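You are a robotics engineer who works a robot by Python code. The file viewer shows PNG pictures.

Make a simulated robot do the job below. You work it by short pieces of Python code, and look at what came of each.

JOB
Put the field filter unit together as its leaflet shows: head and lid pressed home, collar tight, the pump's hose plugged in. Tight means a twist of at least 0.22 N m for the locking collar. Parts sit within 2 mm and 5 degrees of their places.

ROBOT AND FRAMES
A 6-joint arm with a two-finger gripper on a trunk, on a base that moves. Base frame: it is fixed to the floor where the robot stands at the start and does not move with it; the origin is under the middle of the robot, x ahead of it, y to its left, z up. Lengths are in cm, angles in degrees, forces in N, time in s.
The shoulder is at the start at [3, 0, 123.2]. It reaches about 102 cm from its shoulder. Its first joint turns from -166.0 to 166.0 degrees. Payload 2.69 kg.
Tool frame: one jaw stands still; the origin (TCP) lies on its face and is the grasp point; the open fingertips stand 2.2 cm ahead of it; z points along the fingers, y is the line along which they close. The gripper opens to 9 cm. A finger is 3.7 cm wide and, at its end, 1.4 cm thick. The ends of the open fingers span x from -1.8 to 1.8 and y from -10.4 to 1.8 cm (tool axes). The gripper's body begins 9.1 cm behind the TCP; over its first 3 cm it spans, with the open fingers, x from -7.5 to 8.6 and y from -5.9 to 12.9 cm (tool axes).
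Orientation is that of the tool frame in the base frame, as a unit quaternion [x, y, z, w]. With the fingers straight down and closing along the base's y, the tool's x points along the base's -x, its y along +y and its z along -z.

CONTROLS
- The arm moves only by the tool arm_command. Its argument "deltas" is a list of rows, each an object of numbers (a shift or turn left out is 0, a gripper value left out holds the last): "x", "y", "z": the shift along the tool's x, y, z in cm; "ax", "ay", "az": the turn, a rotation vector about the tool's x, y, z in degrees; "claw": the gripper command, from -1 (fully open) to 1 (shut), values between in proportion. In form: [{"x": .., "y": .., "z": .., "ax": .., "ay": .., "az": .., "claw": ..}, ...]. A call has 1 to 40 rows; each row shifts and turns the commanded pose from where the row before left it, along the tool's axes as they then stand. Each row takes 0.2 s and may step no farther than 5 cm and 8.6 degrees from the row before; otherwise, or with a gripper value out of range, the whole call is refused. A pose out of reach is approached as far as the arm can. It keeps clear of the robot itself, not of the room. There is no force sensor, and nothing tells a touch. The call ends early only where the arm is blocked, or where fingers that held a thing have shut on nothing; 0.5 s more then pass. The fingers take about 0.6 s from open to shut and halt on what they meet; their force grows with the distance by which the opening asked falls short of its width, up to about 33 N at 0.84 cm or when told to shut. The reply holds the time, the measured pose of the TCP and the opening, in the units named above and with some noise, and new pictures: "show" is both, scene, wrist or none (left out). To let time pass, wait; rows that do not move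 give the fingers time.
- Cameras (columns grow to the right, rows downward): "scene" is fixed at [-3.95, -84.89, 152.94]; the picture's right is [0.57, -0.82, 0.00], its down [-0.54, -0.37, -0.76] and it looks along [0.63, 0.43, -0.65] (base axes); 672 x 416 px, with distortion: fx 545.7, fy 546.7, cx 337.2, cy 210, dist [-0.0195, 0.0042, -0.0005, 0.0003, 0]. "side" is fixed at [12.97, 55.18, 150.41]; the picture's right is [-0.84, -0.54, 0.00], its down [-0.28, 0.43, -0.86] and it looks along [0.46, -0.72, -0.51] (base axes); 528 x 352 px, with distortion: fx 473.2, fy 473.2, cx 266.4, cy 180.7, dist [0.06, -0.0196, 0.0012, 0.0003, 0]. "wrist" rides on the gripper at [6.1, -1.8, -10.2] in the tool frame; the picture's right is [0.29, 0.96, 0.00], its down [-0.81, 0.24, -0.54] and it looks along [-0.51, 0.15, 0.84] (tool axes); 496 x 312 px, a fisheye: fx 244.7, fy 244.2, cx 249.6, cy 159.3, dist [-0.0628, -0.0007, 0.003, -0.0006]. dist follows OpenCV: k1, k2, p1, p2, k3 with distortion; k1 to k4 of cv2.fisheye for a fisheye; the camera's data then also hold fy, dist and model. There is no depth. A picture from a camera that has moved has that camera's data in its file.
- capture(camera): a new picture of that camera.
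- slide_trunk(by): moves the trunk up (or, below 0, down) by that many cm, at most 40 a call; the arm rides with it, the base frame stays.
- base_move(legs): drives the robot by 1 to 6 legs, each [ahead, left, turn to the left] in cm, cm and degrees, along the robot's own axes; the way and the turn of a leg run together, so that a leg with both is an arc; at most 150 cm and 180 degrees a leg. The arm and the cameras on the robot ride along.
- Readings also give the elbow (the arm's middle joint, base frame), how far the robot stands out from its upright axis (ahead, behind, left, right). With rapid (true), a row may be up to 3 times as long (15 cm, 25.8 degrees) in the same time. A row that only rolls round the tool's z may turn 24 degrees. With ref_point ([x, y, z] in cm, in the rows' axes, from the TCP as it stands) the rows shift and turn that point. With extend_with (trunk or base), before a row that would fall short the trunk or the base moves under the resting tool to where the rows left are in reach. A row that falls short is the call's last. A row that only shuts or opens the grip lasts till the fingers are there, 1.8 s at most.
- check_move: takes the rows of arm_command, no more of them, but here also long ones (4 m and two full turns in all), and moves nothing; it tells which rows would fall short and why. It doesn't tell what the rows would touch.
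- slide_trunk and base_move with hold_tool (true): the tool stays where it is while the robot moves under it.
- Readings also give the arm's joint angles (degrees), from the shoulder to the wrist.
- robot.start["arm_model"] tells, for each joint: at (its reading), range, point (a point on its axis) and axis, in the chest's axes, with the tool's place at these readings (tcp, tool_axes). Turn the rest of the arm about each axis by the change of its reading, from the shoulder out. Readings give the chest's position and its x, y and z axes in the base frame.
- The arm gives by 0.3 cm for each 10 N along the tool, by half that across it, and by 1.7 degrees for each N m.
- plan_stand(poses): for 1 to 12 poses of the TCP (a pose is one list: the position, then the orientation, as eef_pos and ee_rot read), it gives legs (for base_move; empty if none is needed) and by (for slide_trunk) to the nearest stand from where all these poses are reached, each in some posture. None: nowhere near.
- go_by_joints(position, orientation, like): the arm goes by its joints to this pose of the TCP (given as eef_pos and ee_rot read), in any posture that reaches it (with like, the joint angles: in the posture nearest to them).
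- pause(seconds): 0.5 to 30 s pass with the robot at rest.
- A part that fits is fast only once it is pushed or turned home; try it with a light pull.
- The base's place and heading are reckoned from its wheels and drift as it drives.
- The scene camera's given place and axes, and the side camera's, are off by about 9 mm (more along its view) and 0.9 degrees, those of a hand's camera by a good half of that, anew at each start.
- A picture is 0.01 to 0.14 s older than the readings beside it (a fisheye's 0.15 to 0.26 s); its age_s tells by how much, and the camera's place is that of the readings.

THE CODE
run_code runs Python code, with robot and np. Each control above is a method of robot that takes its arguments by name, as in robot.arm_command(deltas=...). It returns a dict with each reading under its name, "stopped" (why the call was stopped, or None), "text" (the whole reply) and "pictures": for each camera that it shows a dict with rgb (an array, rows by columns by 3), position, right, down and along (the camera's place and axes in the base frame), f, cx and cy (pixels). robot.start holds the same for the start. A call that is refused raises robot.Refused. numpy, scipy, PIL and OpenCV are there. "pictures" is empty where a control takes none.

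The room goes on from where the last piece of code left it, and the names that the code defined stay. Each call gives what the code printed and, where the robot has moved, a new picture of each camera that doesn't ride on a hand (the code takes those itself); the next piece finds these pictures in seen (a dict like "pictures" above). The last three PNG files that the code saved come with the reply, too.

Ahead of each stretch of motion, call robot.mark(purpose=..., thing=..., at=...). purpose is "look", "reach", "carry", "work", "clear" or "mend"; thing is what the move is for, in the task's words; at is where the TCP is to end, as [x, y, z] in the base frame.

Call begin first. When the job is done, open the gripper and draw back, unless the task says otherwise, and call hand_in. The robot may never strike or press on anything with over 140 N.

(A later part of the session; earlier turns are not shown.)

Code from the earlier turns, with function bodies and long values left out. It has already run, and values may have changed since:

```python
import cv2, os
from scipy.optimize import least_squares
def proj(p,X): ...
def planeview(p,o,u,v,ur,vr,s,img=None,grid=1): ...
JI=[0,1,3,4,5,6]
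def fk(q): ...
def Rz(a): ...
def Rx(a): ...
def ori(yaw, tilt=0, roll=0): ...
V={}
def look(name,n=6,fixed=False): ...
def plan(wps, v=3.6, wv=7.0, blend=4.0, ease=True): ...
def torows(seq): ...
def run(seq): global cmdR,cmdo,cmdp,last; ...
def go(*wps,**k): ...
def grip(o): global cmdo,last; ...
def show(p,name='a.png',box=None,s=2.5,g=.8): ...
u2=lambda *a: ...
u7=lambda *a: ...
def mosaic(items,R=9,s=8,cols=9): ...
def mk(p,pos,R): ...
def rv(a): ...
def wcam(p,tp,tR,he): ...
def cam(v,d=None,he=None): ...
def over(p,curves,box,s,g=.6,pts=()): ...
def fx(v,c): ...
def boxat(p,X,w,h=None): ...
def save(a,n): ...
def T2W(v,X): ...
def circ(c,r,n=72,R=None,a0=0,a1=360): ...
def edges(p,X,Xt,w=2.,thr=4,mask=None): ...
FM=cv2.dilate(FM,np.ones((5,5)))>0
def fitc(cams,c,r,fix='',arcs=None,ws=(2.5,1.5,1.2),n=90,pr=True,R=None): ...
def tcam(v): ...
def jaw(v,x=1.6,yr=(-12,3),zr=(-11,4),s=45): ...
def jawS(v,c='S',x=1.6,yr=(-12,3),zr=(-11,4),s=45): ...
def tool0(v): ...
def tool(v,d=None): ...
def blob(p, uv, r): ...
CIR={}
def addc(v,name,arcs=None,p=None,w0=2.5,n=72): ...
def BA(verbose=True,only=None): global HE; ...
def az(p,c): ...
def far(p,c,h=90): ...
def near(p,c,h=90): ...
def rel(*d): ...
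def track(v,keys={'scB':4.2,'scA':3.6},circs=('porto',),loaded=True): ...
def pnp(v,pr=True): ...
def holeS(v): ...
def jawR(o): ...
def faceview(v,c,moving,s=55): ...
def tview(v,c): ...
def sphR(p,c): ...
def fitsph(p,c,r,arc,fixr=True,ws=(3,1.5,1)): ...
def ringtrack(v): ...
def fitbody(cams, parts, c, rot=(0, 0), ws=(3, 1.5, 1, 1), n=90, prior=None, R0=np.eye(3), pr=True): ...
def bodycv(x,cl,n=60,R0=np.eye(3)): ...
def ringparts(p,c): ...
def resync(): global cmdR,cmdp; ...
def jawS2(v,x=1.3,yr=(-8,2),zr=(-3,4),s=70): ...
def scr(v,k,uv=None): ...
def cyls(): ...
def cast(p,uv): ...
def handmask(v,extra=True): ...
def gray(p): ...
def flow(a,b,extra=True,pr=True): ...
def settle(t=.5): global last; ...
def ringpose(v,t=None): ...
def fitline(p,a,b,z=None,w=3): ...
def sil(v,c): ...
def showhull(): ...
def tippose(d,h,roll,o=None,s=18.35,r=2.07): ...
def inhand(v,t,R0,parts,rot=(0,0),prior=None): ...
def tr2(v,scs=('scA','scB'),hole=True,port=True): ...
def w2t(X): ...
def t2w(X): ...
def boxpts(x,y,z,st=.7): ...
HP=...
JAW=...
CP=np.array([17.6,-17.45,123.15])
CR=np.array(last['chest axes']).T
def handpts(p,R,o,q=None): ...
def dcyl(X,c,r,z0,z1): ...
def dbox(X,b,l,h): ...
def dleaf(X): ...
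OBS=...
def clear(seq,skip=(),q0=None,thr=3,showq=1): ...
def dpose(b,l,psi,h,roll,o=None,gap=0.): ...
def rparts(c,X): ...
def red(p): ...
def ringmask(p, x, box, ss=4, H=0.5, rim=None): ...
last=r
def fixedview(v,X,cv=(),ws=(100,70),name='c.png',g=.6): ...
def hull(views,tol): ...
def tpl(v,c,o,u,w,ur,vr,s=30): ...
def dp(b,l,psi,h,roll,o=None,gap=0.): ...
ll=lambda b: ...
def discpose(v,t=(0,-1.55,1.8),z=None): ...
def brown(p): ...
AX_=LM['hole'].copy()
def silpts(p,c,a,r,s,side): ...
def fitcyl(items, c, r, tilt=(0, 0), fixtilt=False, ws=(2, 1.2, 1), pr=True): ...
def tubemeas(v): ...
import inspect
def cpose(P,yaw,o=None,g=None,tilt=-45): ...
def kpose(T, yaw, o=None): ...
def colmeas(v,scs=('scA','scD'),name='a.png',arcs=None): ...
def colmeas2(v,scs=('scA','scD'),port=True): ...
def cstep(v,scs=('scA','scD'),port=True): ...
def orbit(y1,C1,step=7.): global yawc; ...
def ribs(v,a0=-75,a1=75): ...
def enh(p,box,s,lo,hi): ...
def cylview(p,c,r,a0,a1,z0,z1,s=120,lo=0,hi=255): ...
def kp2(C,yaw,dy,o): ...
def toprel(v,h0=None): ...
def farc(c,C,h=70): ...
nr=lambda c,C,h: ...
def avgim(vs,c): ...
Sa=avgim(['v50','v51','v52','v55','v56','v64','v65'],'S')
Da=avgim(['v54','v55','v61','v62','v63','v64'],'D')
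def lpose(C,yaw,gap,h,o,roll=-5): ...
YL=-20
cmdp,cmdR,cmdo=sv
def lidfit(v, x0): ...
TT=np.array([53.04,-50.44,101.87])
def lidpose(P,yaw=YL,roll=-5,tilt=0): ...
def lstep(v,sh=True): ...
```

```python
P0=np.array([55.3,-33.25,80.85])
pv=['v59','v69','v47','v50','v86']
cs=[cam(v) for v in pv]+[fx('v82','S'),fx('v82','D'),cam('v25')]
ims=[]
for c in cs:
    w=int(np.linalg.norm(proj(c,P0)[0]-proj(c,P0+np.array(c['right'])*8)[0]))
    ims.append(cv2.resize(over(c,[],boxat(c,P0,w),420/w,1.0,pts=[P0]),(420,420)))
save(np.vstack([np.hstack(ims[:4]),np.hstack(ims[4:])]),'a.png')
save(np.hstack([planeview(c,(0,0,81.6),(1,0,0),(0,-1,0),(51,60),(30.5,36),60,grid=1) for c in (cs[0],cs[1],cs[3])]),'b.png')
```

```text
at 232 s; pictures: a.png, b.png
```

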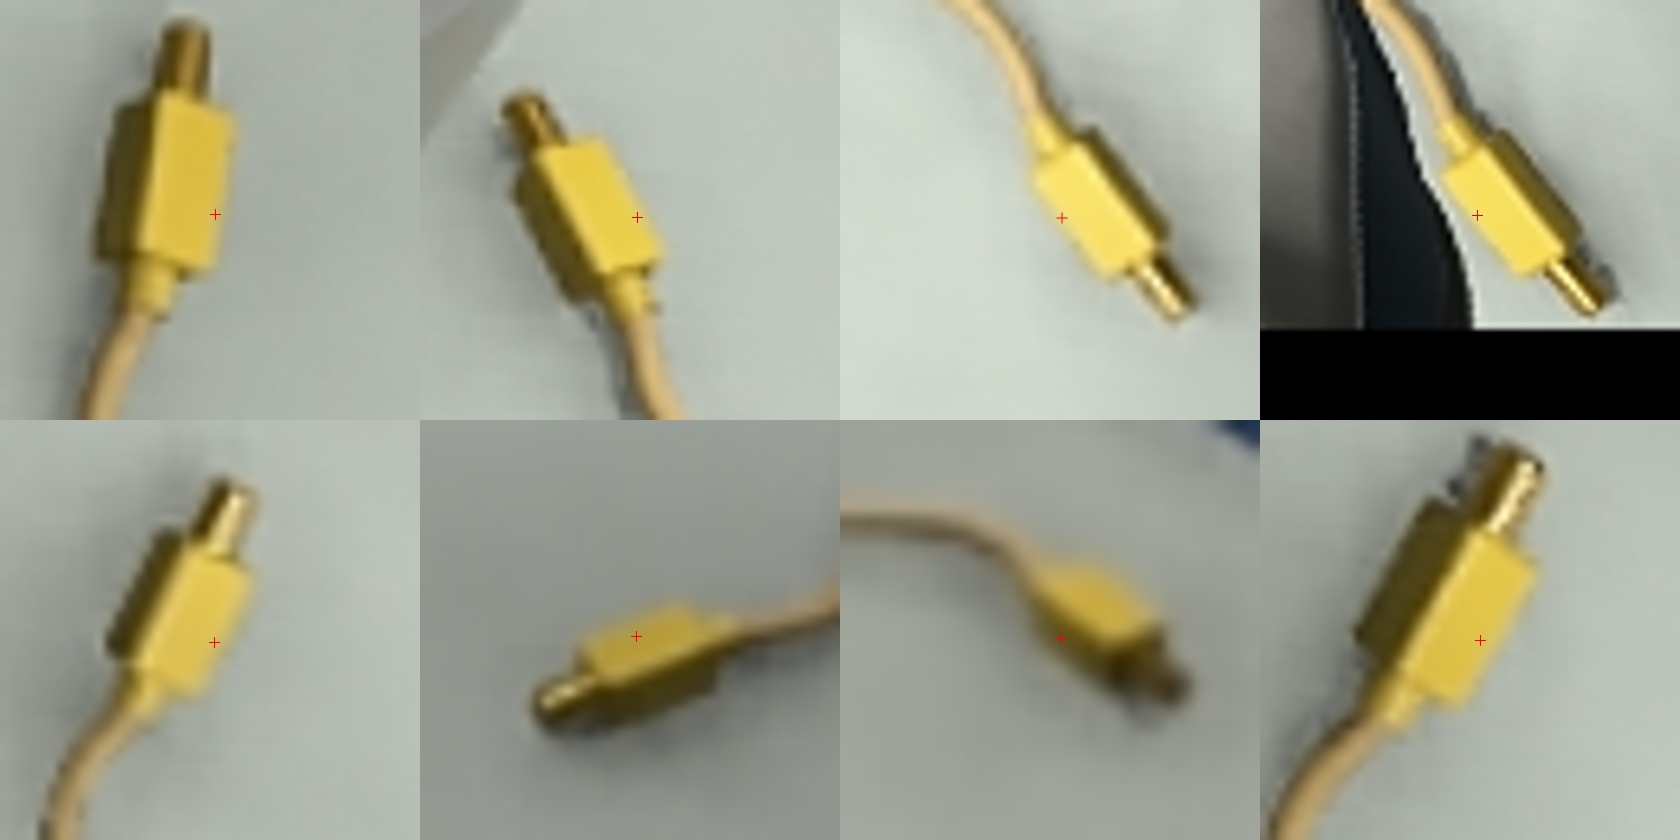

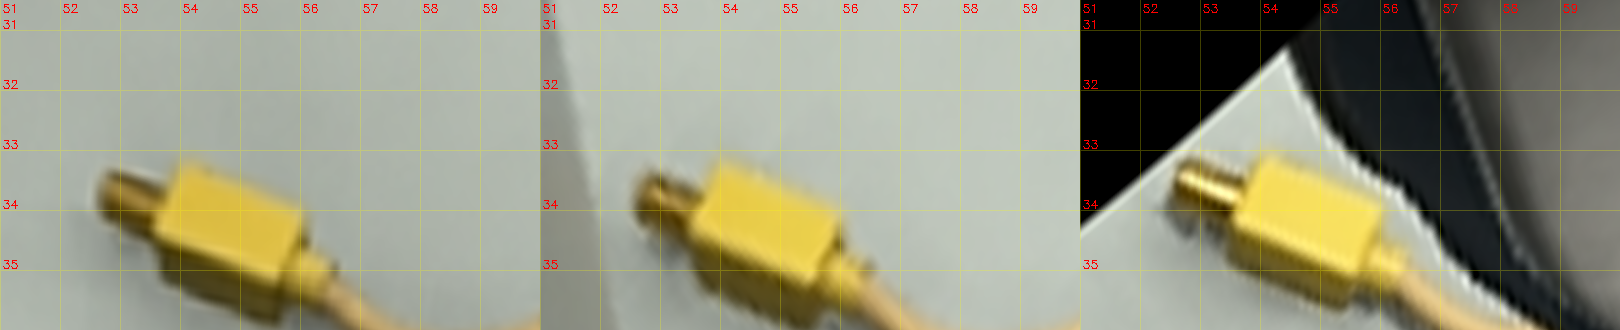

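```python
PD=np.array([2.2,1.3,1.2,.4])  # body length, width, tip length, tip radius ; plug x axis = tip direction
def plugsel(c,t,R,D,n=9):
    # list of parametric edge samples visible from c
    e=R.T@(np.array(c['position'])-t);h=np.array([D[0],D[1],D[1]])/2;S=[]
    for ax in range(3):
        a,b=[i for i in range(3) if i!=ax]
        for sa in(-1,1):
            for sb in(-1,1):
                va,vb=sa*e[a]-h[a],sb*e[b]-h[b];nr_=np.linalg.norm(e)
                if va<=0 and vb<=0: continue
                if va>0 and vb>0 and min(va,vb)/nr_<.22: continue
                for s in np.linspace(-.75,.75,n if ax==0 else 5):
                    u=np.zeros(3);u[ax]=s;u[a]=sa;u[b]=sb;d=np.zeros(3);d[ax]=1
                    X=u*h;ry=X+(e-X)/np.linalg.norm(e-X)*np.linspace(.05,3,60)[:,None];rad=np.hypot(ry[:,1],ry[:,2])
                    if ((rad<.48)&(ry[:,0]<h[0]+D[2])&(abs(ry[:,0])>h[0])).any(): continue
                    S.append(('b',u,d))
    ev=e[1:]/np.linalg.norm(e[1:])
    for sd in(-1,1):
        nv=np.array([-ev[1],ev[0]])*sd
        for s in np.linspace(.2,.8,6):
            X=np.r_[h[0]+s*D[2],nv*D[3]];ry=X+(e-X)/np.linalg.norm(e-X)*np.linspace(.05,3,60)[:,None]
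            if (abs(ry)<h+.08).all(1).any(): continue
            S.append(('t',np.r_[s,nv],np.array([1.,0,0])))
    sg=1 if e[0]<h[0]+D[2] else -1
    for a in(-.4,0,.4):
        nv=sg*(ev*np.cos(a)+np.array([-ev[1],ev[0]])*np.sin(a));S.append(('t',np.r_[1,nv*.8],np.r_[0,-nv[1],nv[0]]))
    return S
def plugX(S,t,R,D):
    h=np.array([D[0],D[1],D[1]])/2
    return np.array([u*h if k=='b' else np.r_[h[0]+u[0]*D[2],u[1:]*D[3]] for k,u,d in S])@R.T+t
def yel(c):
    q=dict(c);f=c['f32'].astype(np.float32);y=((f[...,0]+f[...,1])/2-f[...,2]);return y
def fitplug(cams,t,R,D=None,free=(0,1,2,3,4,5),dims=(),ws=(3,2,1.2,1),vis=None):
    D=PD.copy() if D is None else D.copy();t=np.array(t,float)
    for w in ws:
        E=[]
        for c in cams:
            S=plugsel(c,t,R,D);X=plugX(S,t,R,D)
            if vis is not None: m=vis(c,X);S=[s for s,o in zip(S,m) if o];X=X[m]
            if not len(S): continue
            e,nn,ok=edges(c,X,X+.01*np.array([s[2] for s in S])@R.T,w if c['model']=='fisheye' else min(w,1.3),mask=FM if c['model']=='fisheye' else None);E.append((c,[s for s,o in zip(S,ok) if o],e,nn))
        def un_(z):
            x=np.zeros(6);x[list(free)]=z[:len(free)];D2=D.copy();D2[list(dims)]+=z[len(free):];return t+x[:3],rv(x[3:])@R,D2
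        f=lambda z:np.concatenate([((proj(c,plugX(S,*un_(z)))-e)*nn).sum(1) for c,S,e,nn in E if len(S)])
        s=least_squares(f,np.zeros(len(free)+len(dims)),loss='cauchy',f_scale=.35);t,R,D=un_(s.x)
    print('plug',t.round(3),'axis',R[:,0].round(3),'az',np.degrees(np.arctan2(R[1,0],R[0,0])).round(1),'y',R[:,1].round(3),'D',D.round(3),'mad',np.median(abs(s.fun)).round(2),len(s.fun))
    return t,R,D
def plugcv(t,R,D=None):
    D=PD if D is None else D;h=np.array([D[0],D[1],D[1]])/2;sq=np.array([[1,1],[1,-1],[-1,-1],[-1,1],[1,1]])
    cv=[np.c_[np.full(5,s),sq]*h for s in(1,-1)]+[np.array([[1,*q],[-1,*q]])*h for q in sq[:4]]
    A=np.linspace(0,2*np.pi,17);cv.append(np.c_[np.full(17,h[0]+D[2]),D[3]*np.cos(A),D[3]*np.sin(A)])
    return [X@R.T+t for X in cv]
pt,pR,PD=fitplug(cs[:6]+cs[7:],(54.8,-34.05,80.78),Rz(157),dims=(0,1,2,3))
ims=[]
for c in cs:
    w=int(np.linalg.norm(proj(c,P0)[0]-proj(c,P0+np.array(c['right'])*7)[0]))
    ims.append(cv2.resize(over(c,plugcv(pt,pR),boxat(c,pt,w),420/w,1.0),(420,420)))
save(np.vstack([np.hstack(ims[:4]),np.hstack(ims[4:])]),'a.png')
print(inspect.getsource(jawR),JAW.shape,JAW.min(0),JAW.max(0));print(np.unique(JAW[:,1:].round(2),axis=0))
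```

```text
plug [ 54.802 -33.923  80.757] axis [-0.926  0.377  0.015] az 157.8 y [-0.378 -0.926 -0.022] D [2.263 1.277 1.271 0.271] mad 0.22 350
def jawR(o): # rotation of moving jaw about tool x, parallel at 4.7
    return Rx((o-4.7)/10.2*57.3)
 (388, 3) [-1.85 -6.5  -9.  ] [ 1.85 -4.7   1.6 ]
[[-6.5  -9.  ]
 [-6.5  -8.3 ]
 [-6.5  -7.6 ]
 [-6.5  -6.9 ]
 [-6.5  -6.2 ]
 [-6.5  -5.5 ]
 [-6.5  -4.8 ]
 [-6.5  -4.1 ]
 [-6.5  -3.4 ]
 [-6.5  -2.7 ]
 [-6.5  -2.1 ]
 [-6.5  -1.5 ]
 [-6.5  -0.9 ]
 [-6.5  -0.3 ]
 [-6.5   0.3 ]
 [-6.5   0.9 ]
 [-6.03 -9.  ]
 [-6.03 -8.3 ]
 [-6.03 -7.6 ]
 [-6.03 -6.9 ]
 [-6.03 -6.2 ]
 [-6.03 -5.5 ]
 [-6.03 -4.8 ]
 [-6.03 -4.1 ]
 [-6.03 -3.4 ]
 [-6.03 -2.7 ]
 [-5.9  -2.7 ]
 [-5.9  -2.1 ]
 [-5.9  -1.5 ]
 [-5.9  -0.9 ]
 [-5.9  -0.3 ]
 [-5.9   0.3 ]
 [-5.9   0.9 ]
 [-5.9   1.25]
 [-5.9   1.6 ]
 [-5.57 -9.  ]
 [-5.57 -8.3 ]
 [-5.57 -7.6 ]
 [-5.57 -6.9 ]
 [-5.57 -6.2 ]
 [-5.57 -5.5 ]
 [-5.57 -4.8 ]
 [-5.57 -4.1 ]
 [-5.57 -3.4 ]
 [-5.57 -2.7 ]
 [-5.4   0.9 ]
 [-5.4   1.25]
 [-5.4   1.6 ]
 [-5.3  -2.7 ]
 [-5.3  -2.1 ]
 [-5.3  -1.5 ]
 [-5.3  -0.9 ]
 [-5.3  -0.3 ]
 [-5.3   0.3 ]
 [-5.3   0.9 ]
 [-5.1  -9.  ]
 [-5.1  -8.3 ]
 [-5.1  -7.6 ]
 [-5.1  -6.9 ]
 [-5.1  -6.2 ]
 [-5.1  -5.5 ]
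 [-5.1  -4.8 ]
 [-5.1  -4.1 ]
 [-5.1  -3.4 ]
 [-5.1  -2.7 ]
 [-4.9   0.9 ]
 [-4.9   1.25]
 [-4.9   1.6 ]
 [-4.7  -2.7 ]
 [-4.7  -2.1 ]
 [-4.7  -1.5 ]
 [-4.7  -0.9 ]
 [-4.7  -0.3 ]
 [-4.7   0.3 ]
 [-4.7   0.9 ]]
at 232 s; pictures: a.png
```

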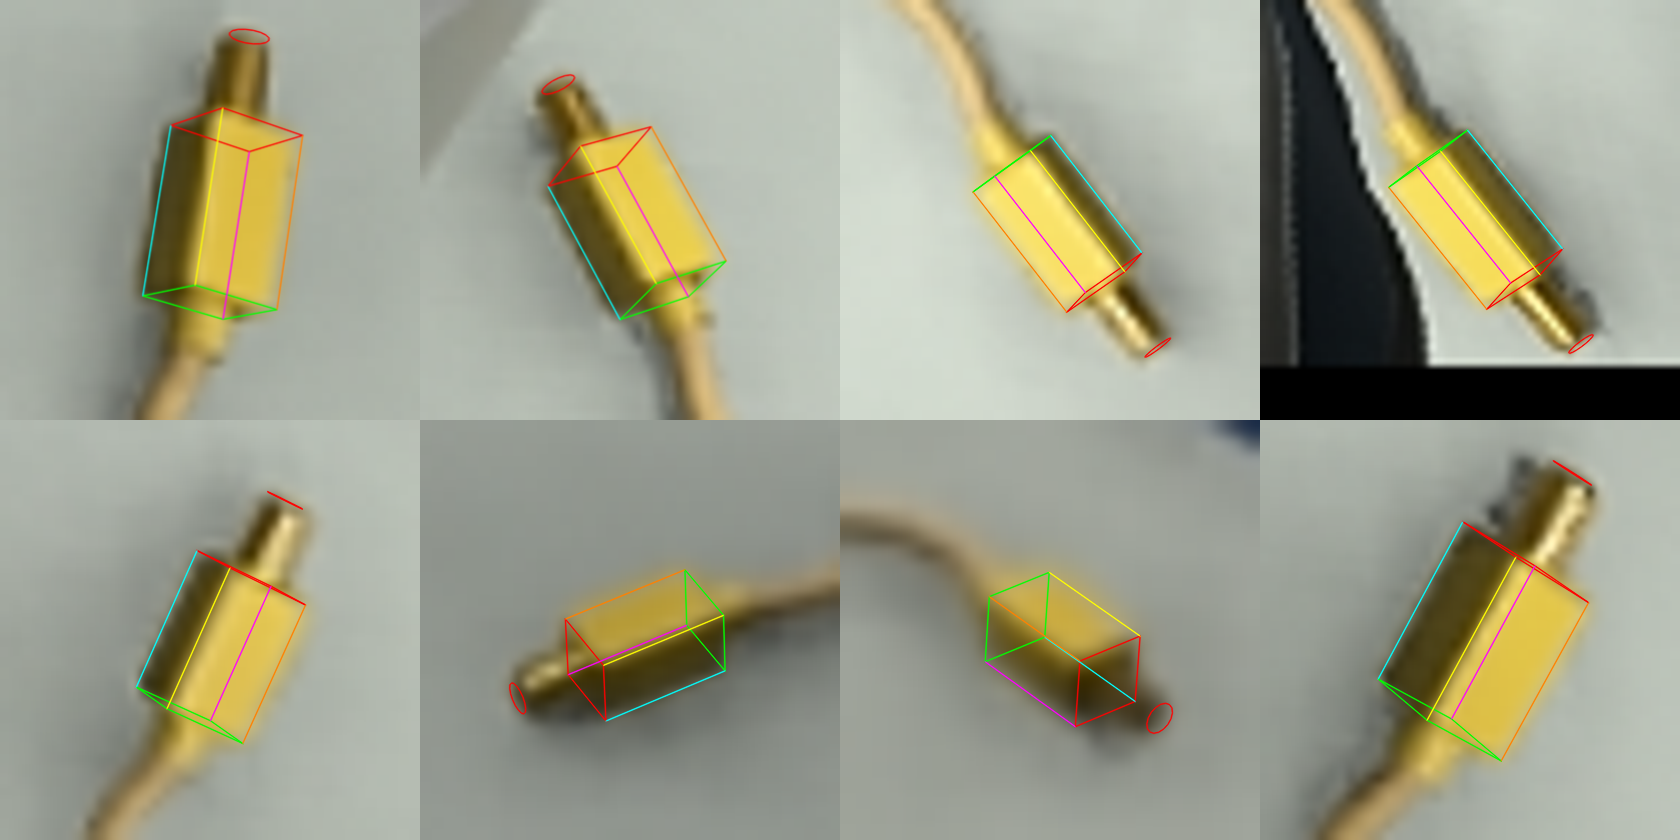

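```python
def toolview(v,c,o,u,w,ur,vr,s=22):
    tp,tR=tool(v);return planeview(fx(v,c),tp+tR@np.array(o,float),tR@np.array(u,float),tR@np.array(w,float),ur,vr,s,grid=2)
for v in('v47','v55','v53','v58','v59','v60','v61','v69','v62','v86'):
    tp,tR=tool(v);print(v,[(tR.T@(np.array(fx(v,c)['position'])-tp)).round(0) for c in 'SD'])
q=np.array(last['joint angles'])[JI]; J=fk(q)[2]@CR.T+CP; print(cmdR.T@(J[4]-cmdp))
print(w2t(pt),w2t(CIR['porto'][:3]))
```

```text
v47 [array([ 44.,  61., -23.]), array([ -49.,    4., -112.])]
v55 [array([ 24.,  56., -63.]), array([ -24.,  -69., -107.])]
v53 [array([ 88., -18.,   2.]), array([ 46., 111., -37.])]
v58 [array([86., 24., -0.]), array([ -4.,  92., -86.])]
v59 [array([ 72., -54., -14.]), array([94., 83., 12.])]
v60 [array([ 16., -56., -70.]), array([114., -52.,  32.])]
v61 [array([ -2., -15., -89.]), array([  69., -110.,  -13.])]
v69 [array([ 43., -68., -44.]), array([121.,  16.,  38.])]
v62 [array([ -1.,  14., -88.]), array([  35., -117.,  -47.])]
v86 [array([ 42., -49., -53.]), array([ 75.,  88., -38.])]
[  0.06    0.445 -23.523]
[ 6.337 38.632  0.627] [ 8.444 29.138  4.851]
at 232 s; pictures: none, as the robot has not moved
```

```python
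ims=[toolview('v53','D',(0,11,0),(0,0,1),(-1,0,0),(-31,4),(-10,10)),toolview('v47','S',(0,11.5,0),(0,0,1),(-1,0,0),(-31,4),(-10,10)),
toolview('v62','D',(0,0,0),(0,0,1),(-1,0,0),(-31,4),(-10,10)),toolview('v69','D',(-2,0,0),(0,0,1),(0,-1,0),(-31,4),(-14,6))]
save(np.vstack([np.hstack(ims[:2]),np.hstack(ims[2:])]),'a.png')
o=t2w(np.array([0,0,0.])).ravel();e1=t2w(np.array([1,0,0.])).ravel()-o;e2=t2w(np.array([0,1,0.])).ravel()-o
ims=[planeview(c,o+(0,0,z),e1,-e2,(0,38),(-64,-26),18,grid=2) for c,z in((cam('v86'),0.3),(cam('v86'),10.2),(cam('v69'),0.3),(fx('v82','S'),10.2))]
save(np.vstack([np.hstack(ims[:2]),np.hstack(ims[2:])]),'b.png')
```

```text
at 232 s; pictures: a.png, b.png
```

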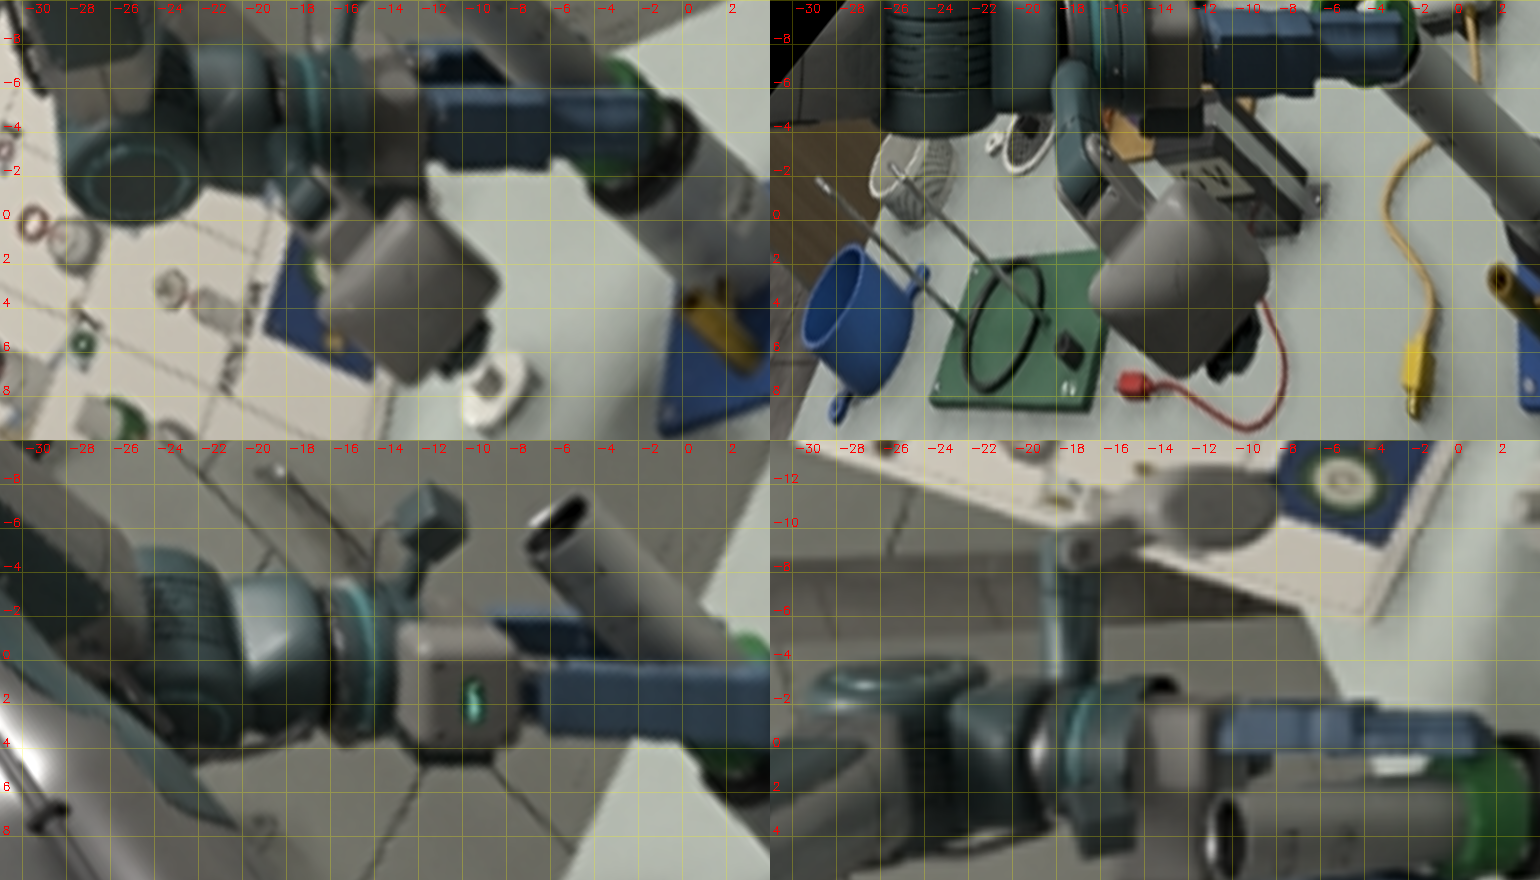

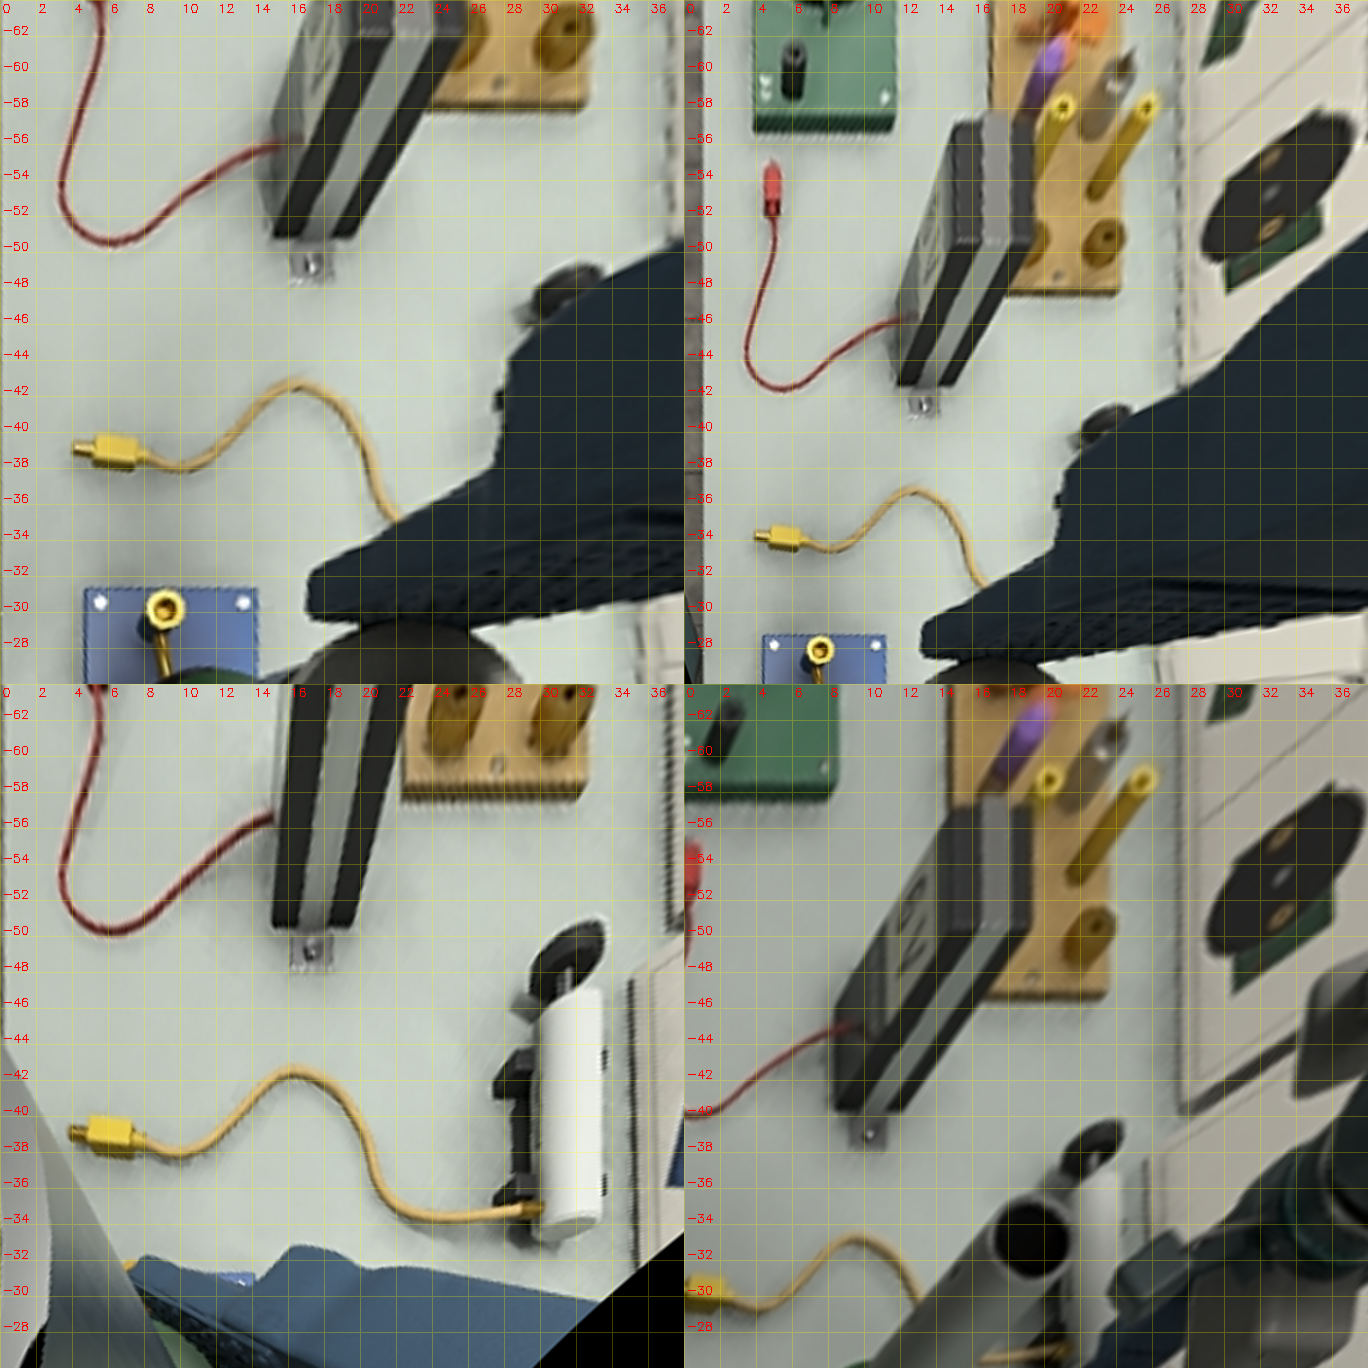

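```python
def poly(P,n=6): P=np.array(P,float);return np.vstack([np.linspace(P[i],P[(i+1)%len(P)],n,endpoint=False) for i in range(len(P))])
dm=np.vstack([poly([(1.3,-12.7),(-3,-8.7),(-4.6,-9),(-7.2,-11),(-7.5,-12.7),(-3.5,-16.8)]),poly([(-1,-12.7),(-3,-10.7),(-5,-12.7),(-3.2,-14.7)],3)])
HP['att']=np.vstack([np.c_[dm[:,0],np.full(len(dm),y),dm[:,1]] for y in(9,11,12.9)]+[[[x,y,z] for x in(-1.2,1.5) for y in(4,6,8,10.5) for z in(-19,-16)]])
OBS['batt']=lambda X:dbox(X,(14.9,19.6),(50.2,57.5),(0,10.4))
OBS['pump']=lambda X:dbox(X,(27,32),(33,49),(0,5))
OBS['plate']=lambda X:dbox(X,(4.5,14.2),(17,31.2),(0,.9))
OBS['lid']=lambda X:dcyl(X,AX_,2.35,101.8,104)
pt=np.array([54.80,-33.92,80.78]);pR=Rz(157.8)
def pgrasp(T,phi,s0=-.88,hb=1.1,dyaw=0,gap=0,zb=.35):
    # tool pose in the plug frame (x tip, z up); sphere centre at s0, hb over the table
    R=Rz(dyaw)@Rx(-phi)@ori(180,-T)
    n=R[:,1];E=np.array([s0,-.65,.65]);S=np.array([s0,1.35,hb-.65]);d=n@(E-S)+gap
    return S-R@np.array([-1.15,-d,zb]),R,d-.7
qp=np.array([48,50,85,-15,110,-10.])
for T,phi,dy in[(60,10,0),(60,15,0),(60,15,-2),(65,12,-2),(55,15,-2),(55,12,-2),(50,15,-2),(50,18,0),(45,20,0)]:
    p,R,o=pgrasp(T,phi,dyaw=dy,gap=.3);p0,_,o0=pgrasp(T,phi,dyaw=dy)
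    F=np.array([[x,0.1,2.17] for x in np.linspace(-1.5,1.5,61)])@R.T+p0-R[:,1]*.2;m=np.hypot(F[:,1],F[:,2])<.88
    Et=(np.c_[np.linspace(-1.12,1.12,57),np.full(57,-.65),np.full(57,.65)]-p0)@R;sup=np.linspace(-1.12,1.12,57)[(Et[:,0]>-1.5)&(Et[:,2]<2.17)]
    print(T,phi,dy,'open',round(o0,2),'tip h',(F[0,2]+.65).round(2),'overshoot',(F[m,0].max()-1.12).round(2),'support',sup.min().round(2),sup.max().round(2))
    clear([(pt+pR@p,pR@R,2.4)],q0=qp,thr=2.5)
```

```text
60 10 0 open 1.3 tip h 0.24 overshoot 0.03 support -1.12 1.12
  n 1 close: {'fix/table': (0.21, 0), 'att/batt': (-0.71, 0), 'jaw/table': (-0.09, 0)}
  qend [ 26.  60.  90.   2.  91. -11.] min [ 26.  60.  90.   2.  91. -11.] max [ 26.  60.  90.   2.  91. -11.] maxstep 
60 15 0 open 1.28 tip h 0.42 overshoot -0.05 support -1.0 1.0
  n 1 close: {'fix/table': (0.42, 0), 'att/batt': (-0.27, 0), 'jaw/table': (-0.25, 0), 'jaw/plate': (2.18, 0)}
  qend [ 27.  60.  89.   3.  91. -15.] min [ 27.  60.  89.   3.  91. -15.] max [ 27.  60.  89.   3.  91. -15.] maxstep 
60 15 -2 open 1.28 tip h 0.42 overshoot -0.17 support -1.08 0.96
  n 1 close: {'fix/table': (0.42, 0), 'att/batt': (0.14, 0), 'jaw/port': (2.42, 0), 'jaw/table': (-0.25, 0), 'jaw/plate': (2.06, 0)}
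  qend [ 28.  60.  89.   4.  91. -15.] min [ 28.  60.  89.   4.  91. -15.] max [ 28.  60.  89.   4.  91. -15.] maxstep 
65 12 -2 open 1.3 tip h 0.43 overshoot -0.16 support -1.12 0.96
  n 1 close: {'fix/table': (0.41, 0), 'att/batt': (-0.31, 0), 'box/table': (2.07, 0), 'jaw/table': (-0.14, 0), 'jaw/plate': (1.97, 0), 'wrist/pump': (1.59, 0)}
  qend [ 27.  63.  86.   3.  96. -12.] min [ 27.  63.  86.   3.  96. -12.] max [ 27.  63.  86.   3.  96. -12.] maxstep 
55 15 -2 open 1.28 tip h 0.3 overshoot -0.09 support -1.08 1.04
  n 1 close: {'fix/table': (0.31, 0), 'att/batt': (0.33, 0), 'jaw/port': (2.33, 0), 'jaw/table': (-0.27, 0), 'jaw/plate': (2.3, 0)}
  qend [ 29.  57.  93.   5.  86. -15.] min [ 29.  57.  93.   5.  86. -15.] max [ 29.  57.  93.   5.  86. -15.] maxstep 
55 12 -2 open 1.3 tip h 0.19 overshoot -0.03 support -1.12 1.12
  n 1 close: {'fix/table': (0.18, 0), 'att/batt': (0.01, 0), 'jaw/table': (-0.17, 0), 'jaw/plate': (2.5, 0)}
  qend [ 28.  57.  93.   4.  85. -12.] min [ 28.  57.  93.   4.  85. -12.] max [ 28.  57.  93.   4.  85. -12.] maxstep 
50 15 -2 open 1.28 tip h 0.2 overshoot 0.0 support -1.08 1.12
  n 1 close: {'fix/table': (0.21, 0), 'att/batt': (0.51, 0), 'jaw/port': (2.3, 0), 'jaw/table': (-0.27, 0), 'jaw/plate': (2.48, 0)}
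  qend [ 29.  55.  96.   6.  80. -16.] min [ 29.  55.  96.   6.  80. -16.] max [ 29.  55.  96.   6.  80. -16.] maxstep 
50 18 0 open 1.26 tip h 0.31 overshoot 0.07 support -0.88 1.12
  n 1 close: {'fix/table': (0.34, 0), 'att/batt': (0.55, 0), 'jaw/port': (2.05, 0), 'jaw/table': (-0.37, 0), 'jaw/plate': (2.38, 0)}
  qend [ 29.  55.  96.   6.  81. -19.] min [ 29.  55.  96.   6.  81. -19.] max [ 29.  55.  96.   6.  81. -19.] maxstep 
45 20 0 open 1.25 tip h 0.29 overshoot 0.17 support -0.84 1.12
  n 1 close: {'fix/table': (0.34, 0), 'att/batt': (1.09, 0), 'jaw/port': (1.76, 0), 'jaw/table': (-0.43, 0), 'jaw/plate': (2.38, 0)}
  qend [ 31.  52.  99.   8.  76. -22.] min [ 31.  52.  99.   8.  76. -22.] max [ 31.  52.  99.   8.  76. -22.] maxstep
at 232 s; pictures: none, as the robot has not moved
```

```python
T_,PH=50,17
def ppose(dz=0,gap=.3,o=None,phi=PH,dl=0,s0=-.85,dyaw=-1.5,T=T_):
    p,R,_=pgrasp(T,phi,s0=s0,dyaw=dyaw,gap=gap);return (pt+pR@(p+(0,dl,dz)),pR@R,o)
ey=Rz(YL)@np.array([0,1,0.])
w0=(cmdp+ey*.4+(0,0,.4),cmdR,5.6)
sv=(cmdp.copy(),cmdR.copy(),cmdo);cmdp,cmdR,cmdo=w0
up=w0[0]+(0,0,5)
mid=ppose(19,phi=15,T=25,o=3.6,dl=-.5)
seqA=[w0]+plan([(up,None,5.6),mid,ppose(6,o=2.4,phi=21,dl=.8),ppose(2.0,o=2.2,phi=19,dl=.2)],v=2.6,wv=6,blend=2);cmdp,cmdR,cmdo=sv
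Q=clear(seqA[3:],thr=4)
for s_ in seqA[:7]:
    d=handpts(*s_);print({k:round(float(min(OBS[n](d[k]).min() for n in('lid','tube'))),2) for k in('fix','jaw')})
gp,gR,_=pgrasp(T_,PH,s0=-.85)
PORT=np.array([54.07,-43.62,84.97])
def plugdown(az): z=Rz(az)@np.array([1,0,0.]);x=np.array([0,0,-1.]);return np.c_[x,np.cross(z,x),z]
def hold(t,R): return (np.array(t)+R@gp,R@gR,None)
for az in(73.15,163.15,-16.85):
    print(az);sv=(cmdp.copy(),cmdR.copy(),cmdo);cmdp,cmdR,cmdo=ppose(o=1.3,gap=0)
    sq=plan([hold(pt+(0,-.8,4),pR),hold(PORT+(.5,2,6),plugdown(az)),hold(PORT+(0,0,3),plugdown(az)),hold(PORT+(0,0,1.12),plugdown(az))]);cmdp,cmdR,cmdo=sv
    clear(sq,q0=Q[-1],thr=3)
print(robot.check_move(deltas=torows(seqA))['text'])
```

```text
n 15 close: {'fix/lid': (2.56, 0), 'jaw/lid': (-0.31, 2), 'jaw/tube': (1.64, 2), 'jaw/port': (2.65, 14), 'fix/table': (2.38, 14), 'att/batt': (1.34, 14), 'jaw/table': (1.68, 14), 'jaw/plate': (3.59, 14)}
  qend [ 30.  53.  97.   7.  83. -20.] min [ 30.  11.  97.   5.  64. -27.] max [ 45.  53. 111.  11.  86. -16.] maxstep [2. 6. 3. 1. 3. 2.]
{'fix': 0.1, 'jaw': 0.7}
{'fix': 0.21, 'jaw': 0.7}
{'fix': 1.44, 'jaw': 1.73}
{'fix': 2.56, 'jaw': 2.15}
{'fix': 3.72, 'jaw': 0.93}
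{'fix': 5.69, 'jaw': -0.31}
{'fix': 7.65, 'jaw': 1.26}
73.15
  n 21 close: {'fix/table': (1.95, 0), 'att/batt': (1.18, 0), 'jaw/port': (0.97, 20), 'jaw/table': (1.71, 0), 'fix/cup': (2.94, 20), 'fix/port': (-0.01, 20), 'fix/plate': (2.73, 20)}
  qend [ 15.  31. 138. -92.  38. 163.] min [ 13.  20.  96. -92.  26. -18.] max [ 31.  53. 138.   6.  83. 163.] maxstep [ 2.  4.  3. 13.  5. 19.]
163.15
  row 14 limit [  56.   21.  148.  111.   35. -164.] 0.0
  row 16 limit [  58.   29.  146.  117.   38. -173.] 0.0
  n 17 close: {'fix/table': (1.96, 0), 'att/batt': (1.18, 0), 'jaw/port': (0.97, 16), 'jaw/table': (1.72, 0), 'body/tube': (1.64, 9), 'body/lid': (1.21, 9), 'jaw/tube': (1.41, 16), 'jaw/cup': (0.17, 16), 'jaw/boss': (0.94, 16), 'jaw/collar': (0.46, 16), 'fix/port': (-0.01, 16), 'fix/plate': (2.73, 16)}
  qend [  58.   29.  146.  117.   38. -173.] min [  30.   18.   96.    5.   22. -173.] max [ 58.  53. 148. 117.  82. -18.] maxstep [ 3.  5.  4. 22.  7. 26.]
-16.85
  n 30 close: {'fix/table': (1.92, 0), 'att/batt': (1.17, 0), 'jaw/port': (0.97, 29), 'jaw/table': (1.69, 0), 'fix/cup': (1.47, 29), 'fix/port': (-0.01, 29), 'att/lid': (2.77, 27), 'fix/boss': (2.5, 29), 'fix/collar': (2.17, 29), 'fix/plate': (2.73, 29)}
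  qend [ 29.  47.  97. -19.  73. 163.] min [ 27.  38.  96. -19.  68. -18.] max [ 32.  53. 105.   6.  84. 163.] maxstep [1. 3. 1. 2. 2. 8.]
every row is in reach
at 232 s; pictures: scene, side
```

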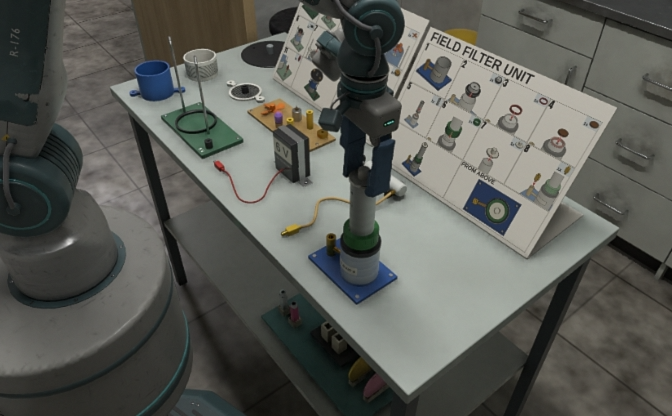

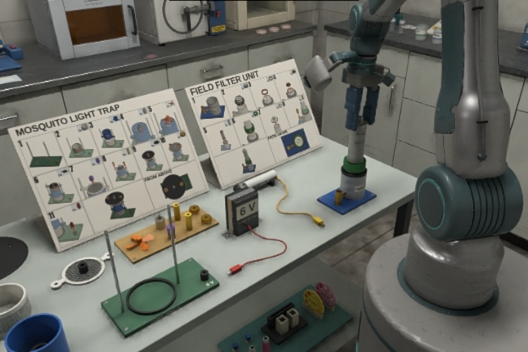

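```python
sv=(cmdp.copy(),cmdR.copy(),cmdo);cmdp,cmdR,cmdo=w0
up=w0[0]+ey*.15+(0,0,5.5)
mid=ppose(24.5,phi=13,T=20,o=3.8,dl=-.5)
seqA=[w0]+plan([(up,None,5.6),mid,ppose(6,o=2.4,phi=21,dl=.8),ppose(2.2,o=2.1,phi=19,dl=.2)],v=2.6,wv=6,blend=2.5);cmdp,cmdR,cmdo=sv
Q=clear(seqA[3:],thr=4)
ok=min(min(OBS[n](handpts(*s_)[k]).min() for n in('lid','tube') for k in('fix','jaw','cam','body')) for s_ in seqA[3:]);print(ok);assert ok>1.5
robot.mark(purpose='clear',thing='lid',at=list(map(float,up)))
grip(5.4)
robot.mark(purpose='reach',thing="pump's hose plug",at=list(map(float,ppose()[0])))
run(seqA);settle();look('v91',8,fixed=True);show(V['v91'],'a.png');fixedview('v91',pt+(5,0,4),ws=(170,120));fixedview('v91',TT,ws=(60,40),name='b.png')
```

```text
n 16 close: {'fix/lid': (3.23, 0), 'jaw/lid': (1.89, 2), 'jaw/tube': (3.92, 2), 'jaw/port': (2.77, 15), 'fix/table': (2.58, 15), 'att/batt': (1.42, 15), 'jaw/table': (1.91, 15), 'jaw/plate': (3.79, 15)}
  qend [ 30.  52.  97.   7.  83. -20.] min [ 30.  11.  97.   5.  65. -26.] max [ 44.  52. 111.  10.  86. -14.] maxstep [2. 5. 3. 1. 3. 3.]
1.890958693783788
t 232.6 cmd [ 53.74 -48.61 103.58] eef-cmd [ 0.14  0.08 -0.22] cam-cmd [ 0.05  0.1  -0.25] rot [-0.01 -0.06  0.28] [-0.07 -0.05  0.24] open 5.36 q [46.0, 14.7, 0.0, 112.3, 5.6, 55.2, -29.2] chest [17.64, -17.28, 108.11]  
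t 236.9 cmd [ 55.28 -33.86  85.21] eef-cmd [-0.13  0.08 -0.18] cam-cmd [-0.14 -0.13 -0.16] rot [ 0.46 -0.04  0.22] [0.22 0.03 0.33] open 2.09 q [30.3, 52.3, 0.0, 97.3, 7.1, 82.7, -20.0] chest [17.57, -17.32, 108.16]  
t 237.4 cmd [ 55.28 -33.86  85.21] eef-cmd [-0.13  0.06 -0.17] cam-cmd [-0.13 -0.15 -0.15] rot [ 0.25 -0.12  0.28] [ 0.2  -0.04  0.29] open 2.09 q [30.4, 52.3, 0.0, 97.4, 7.1, 82.7, -20.0] chest [17.57, -17.32, 108.15]
at 237 s; pictures: scene, side, a.png, c.png, b.png
```

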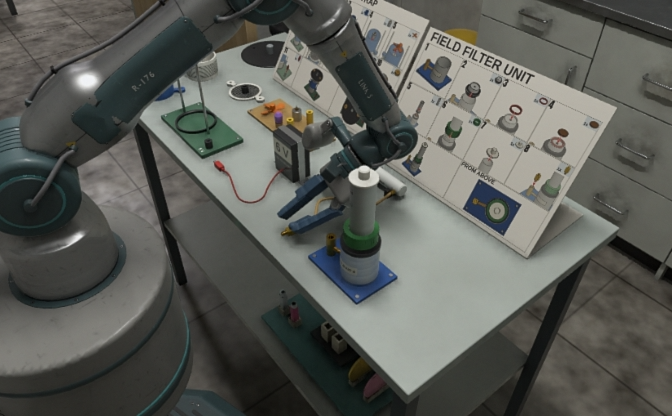

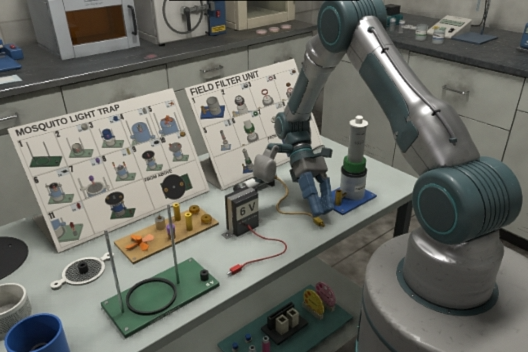

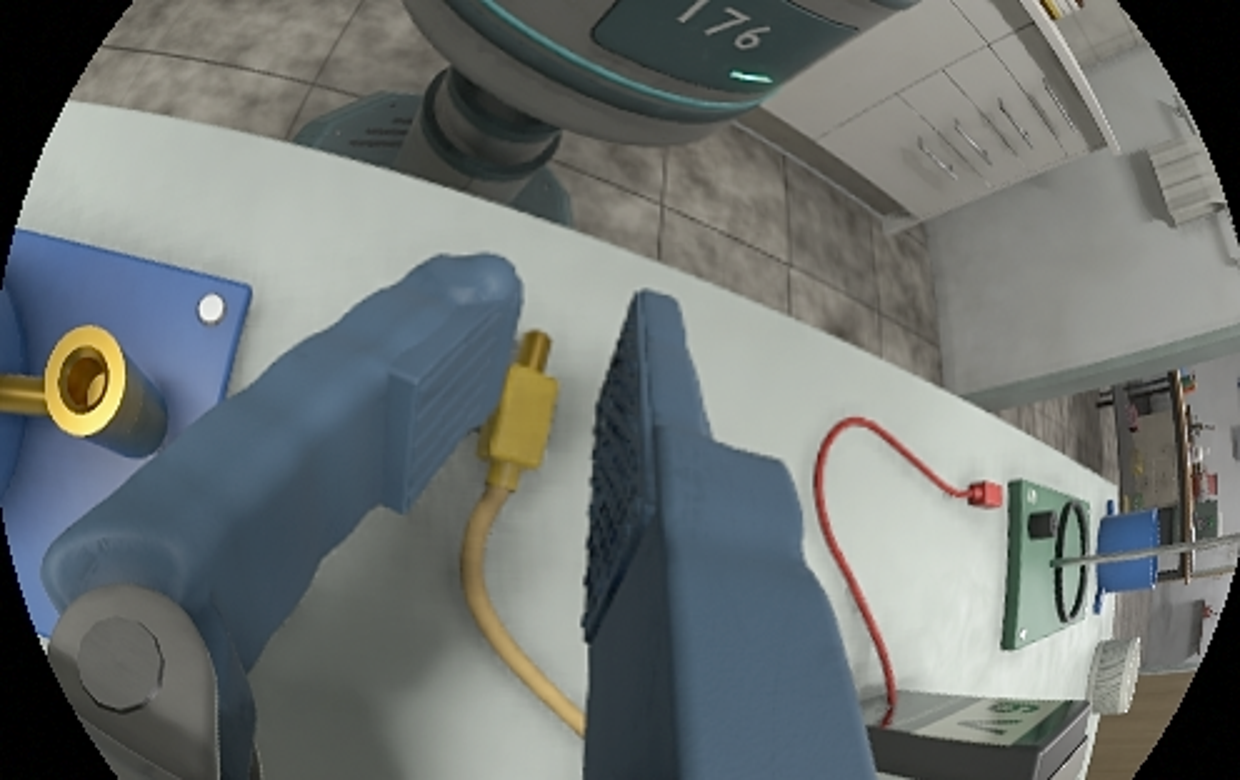

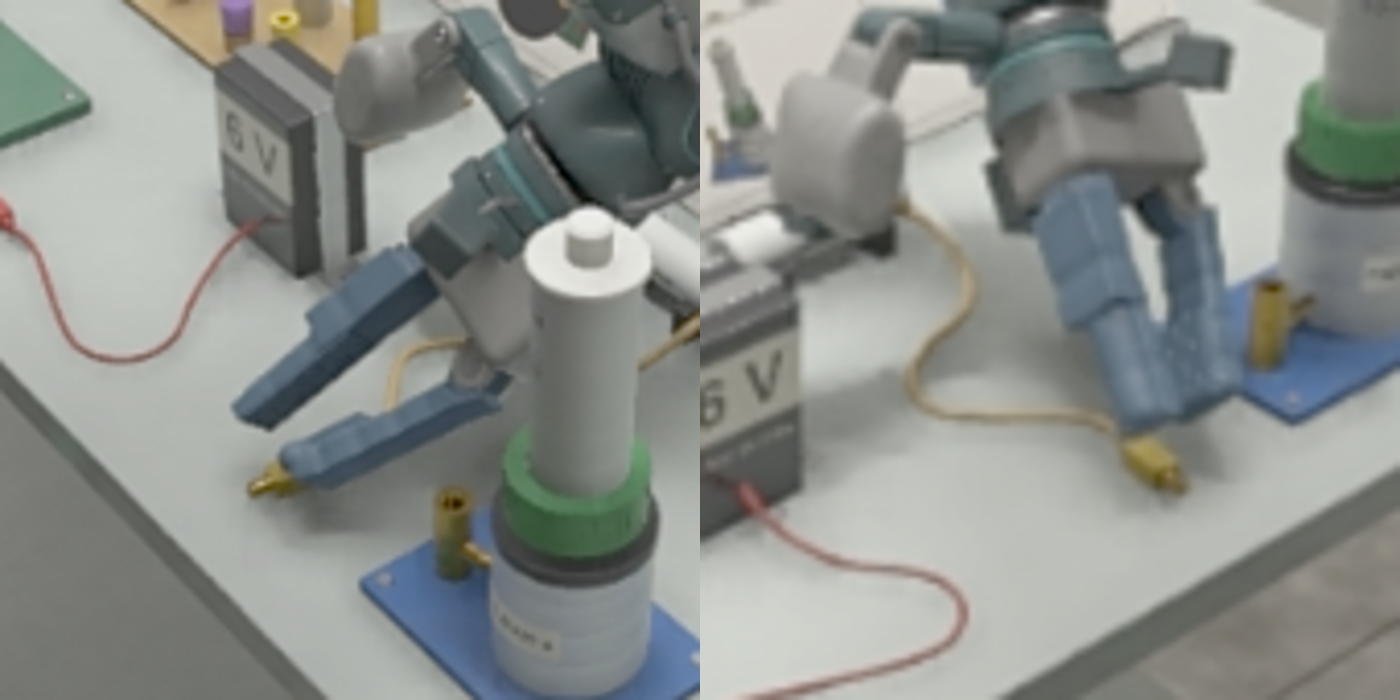

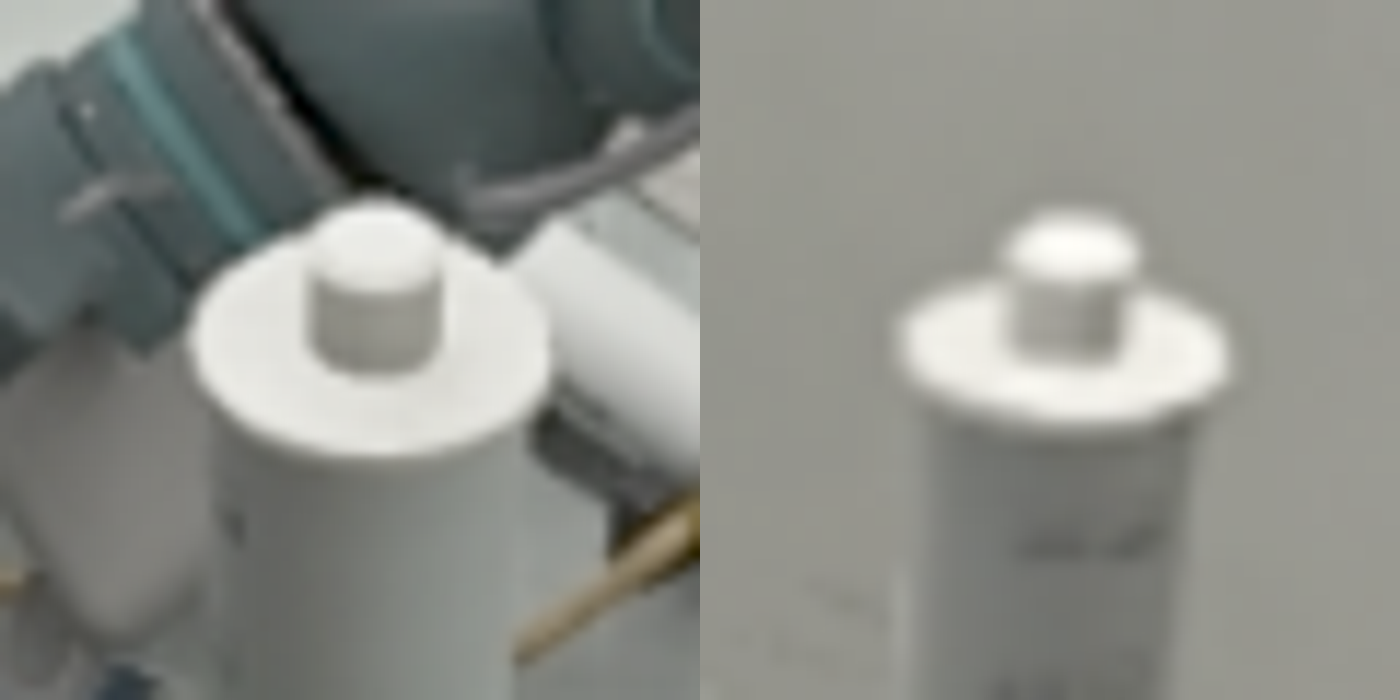

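```python
s,d=fx('v91','S'),fx('v91','D')
a=fitc([s,d],TT+(0,0,.35),2.3,ws=(2,1.2,1));k=fitc([s,d],TT+(0,0,1.85),.8,ws=(2,1.2,1))
xb=fitbody([s,d],[[(a[3],0,(0,360))]]*2,a[:3])
a0=fitc([Sa,Da],(69.82,-52.8,81.2),2.3,ws=(2,1.2,1));k0=fitc([Sa,Da],(69.82,-52.8,82.7),.8,ws=(2,1.2,1))
t=fitc([fx('v82','S'),fx('v82','D')],TT-(0,0,.1),1.72)
kb=fitc([s,d],a[:3],.88,fix='xyr',arcs=[(150,270),(50,170)]);kb0=fitc([Sa,Da],a0[:3],.88,fix='xyr',arcs=[(150,270),(50,170)])
save(np.hstack([enh(s,boxat(s,TT,44),16,60,200),enh(d,boxat(d,TT,32),22,60,200)]),'b.png')
v='v91';tp,tR=tr2(v,scs=('scA',),hole=False);c=cam(v)
t1,R1,D1=fitplug([c],pt,pR,D=np.array([2.25,1.3,1.25,.36]),free=(0,1,5),dims=(0,2,3))
po=fitc([c],PORT,.9,fix='z');pi=fitc([c],PORT,.5,fix='z')
save(np.hstack([over(c,plugcv(t1,R1,D1),(170,115,260,205),8,g=.9),over(c,[circ(po[:3],po[3]),circ(pi[:3],pi[3])],(5,120,77,192),10,g=1)]),'a.png')
```

```text
fit [ 53.11  -50.494 102.176   2.367] mad 0.15 n [80, 87]
fit [ 53.111 -50.497 103.687   0.931] mad 0.12 n [81, 90]
body [ 53.11 -50.49 102.18  -0.66  -0.59] mad 0.13 168
fit [ 69.836 -52.754  81.126   2.33 ] mad 0.13 n [87, 87]
fit [ 69.831 -52.757  82.654   0.895] mad 0.14 n [74, 90]
fit [ 53.089 -50.509 101.794   1.691] mad 0.11 n [90, 90]
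fit [ 53.11  -50.494 102.26    0.88 ] mad 0.07 n [30, 30]
fit [ 69.836 -52.754  81.247   0.88 ] mad 0.04 n [30, 30]
v91 tool [ 55.15 -33.81  84.99] -cmd [-0.14  0.05 -0.22] [ 0.25 -0.04  0.3 ] d [-0.01  0.09 -0.07  0.03  0.04  0.01] maxres 4.8
plug [ 54.834 -33.923  80.78 ] axis [-0.914  0.405  0.   ] az 156.1 y [-0.405 -0.914  0.   ] D [2.273 1.3   1.206 0.378] mad 0.17 41
fit [ 54.062 -43.624  84.97    0.905] mad 0.08 n [90]
fit [ 54.063 -43.625  84.97    0.565] mad 0.07 n [90]
at 237 s; pictures: b.png, a.png
```

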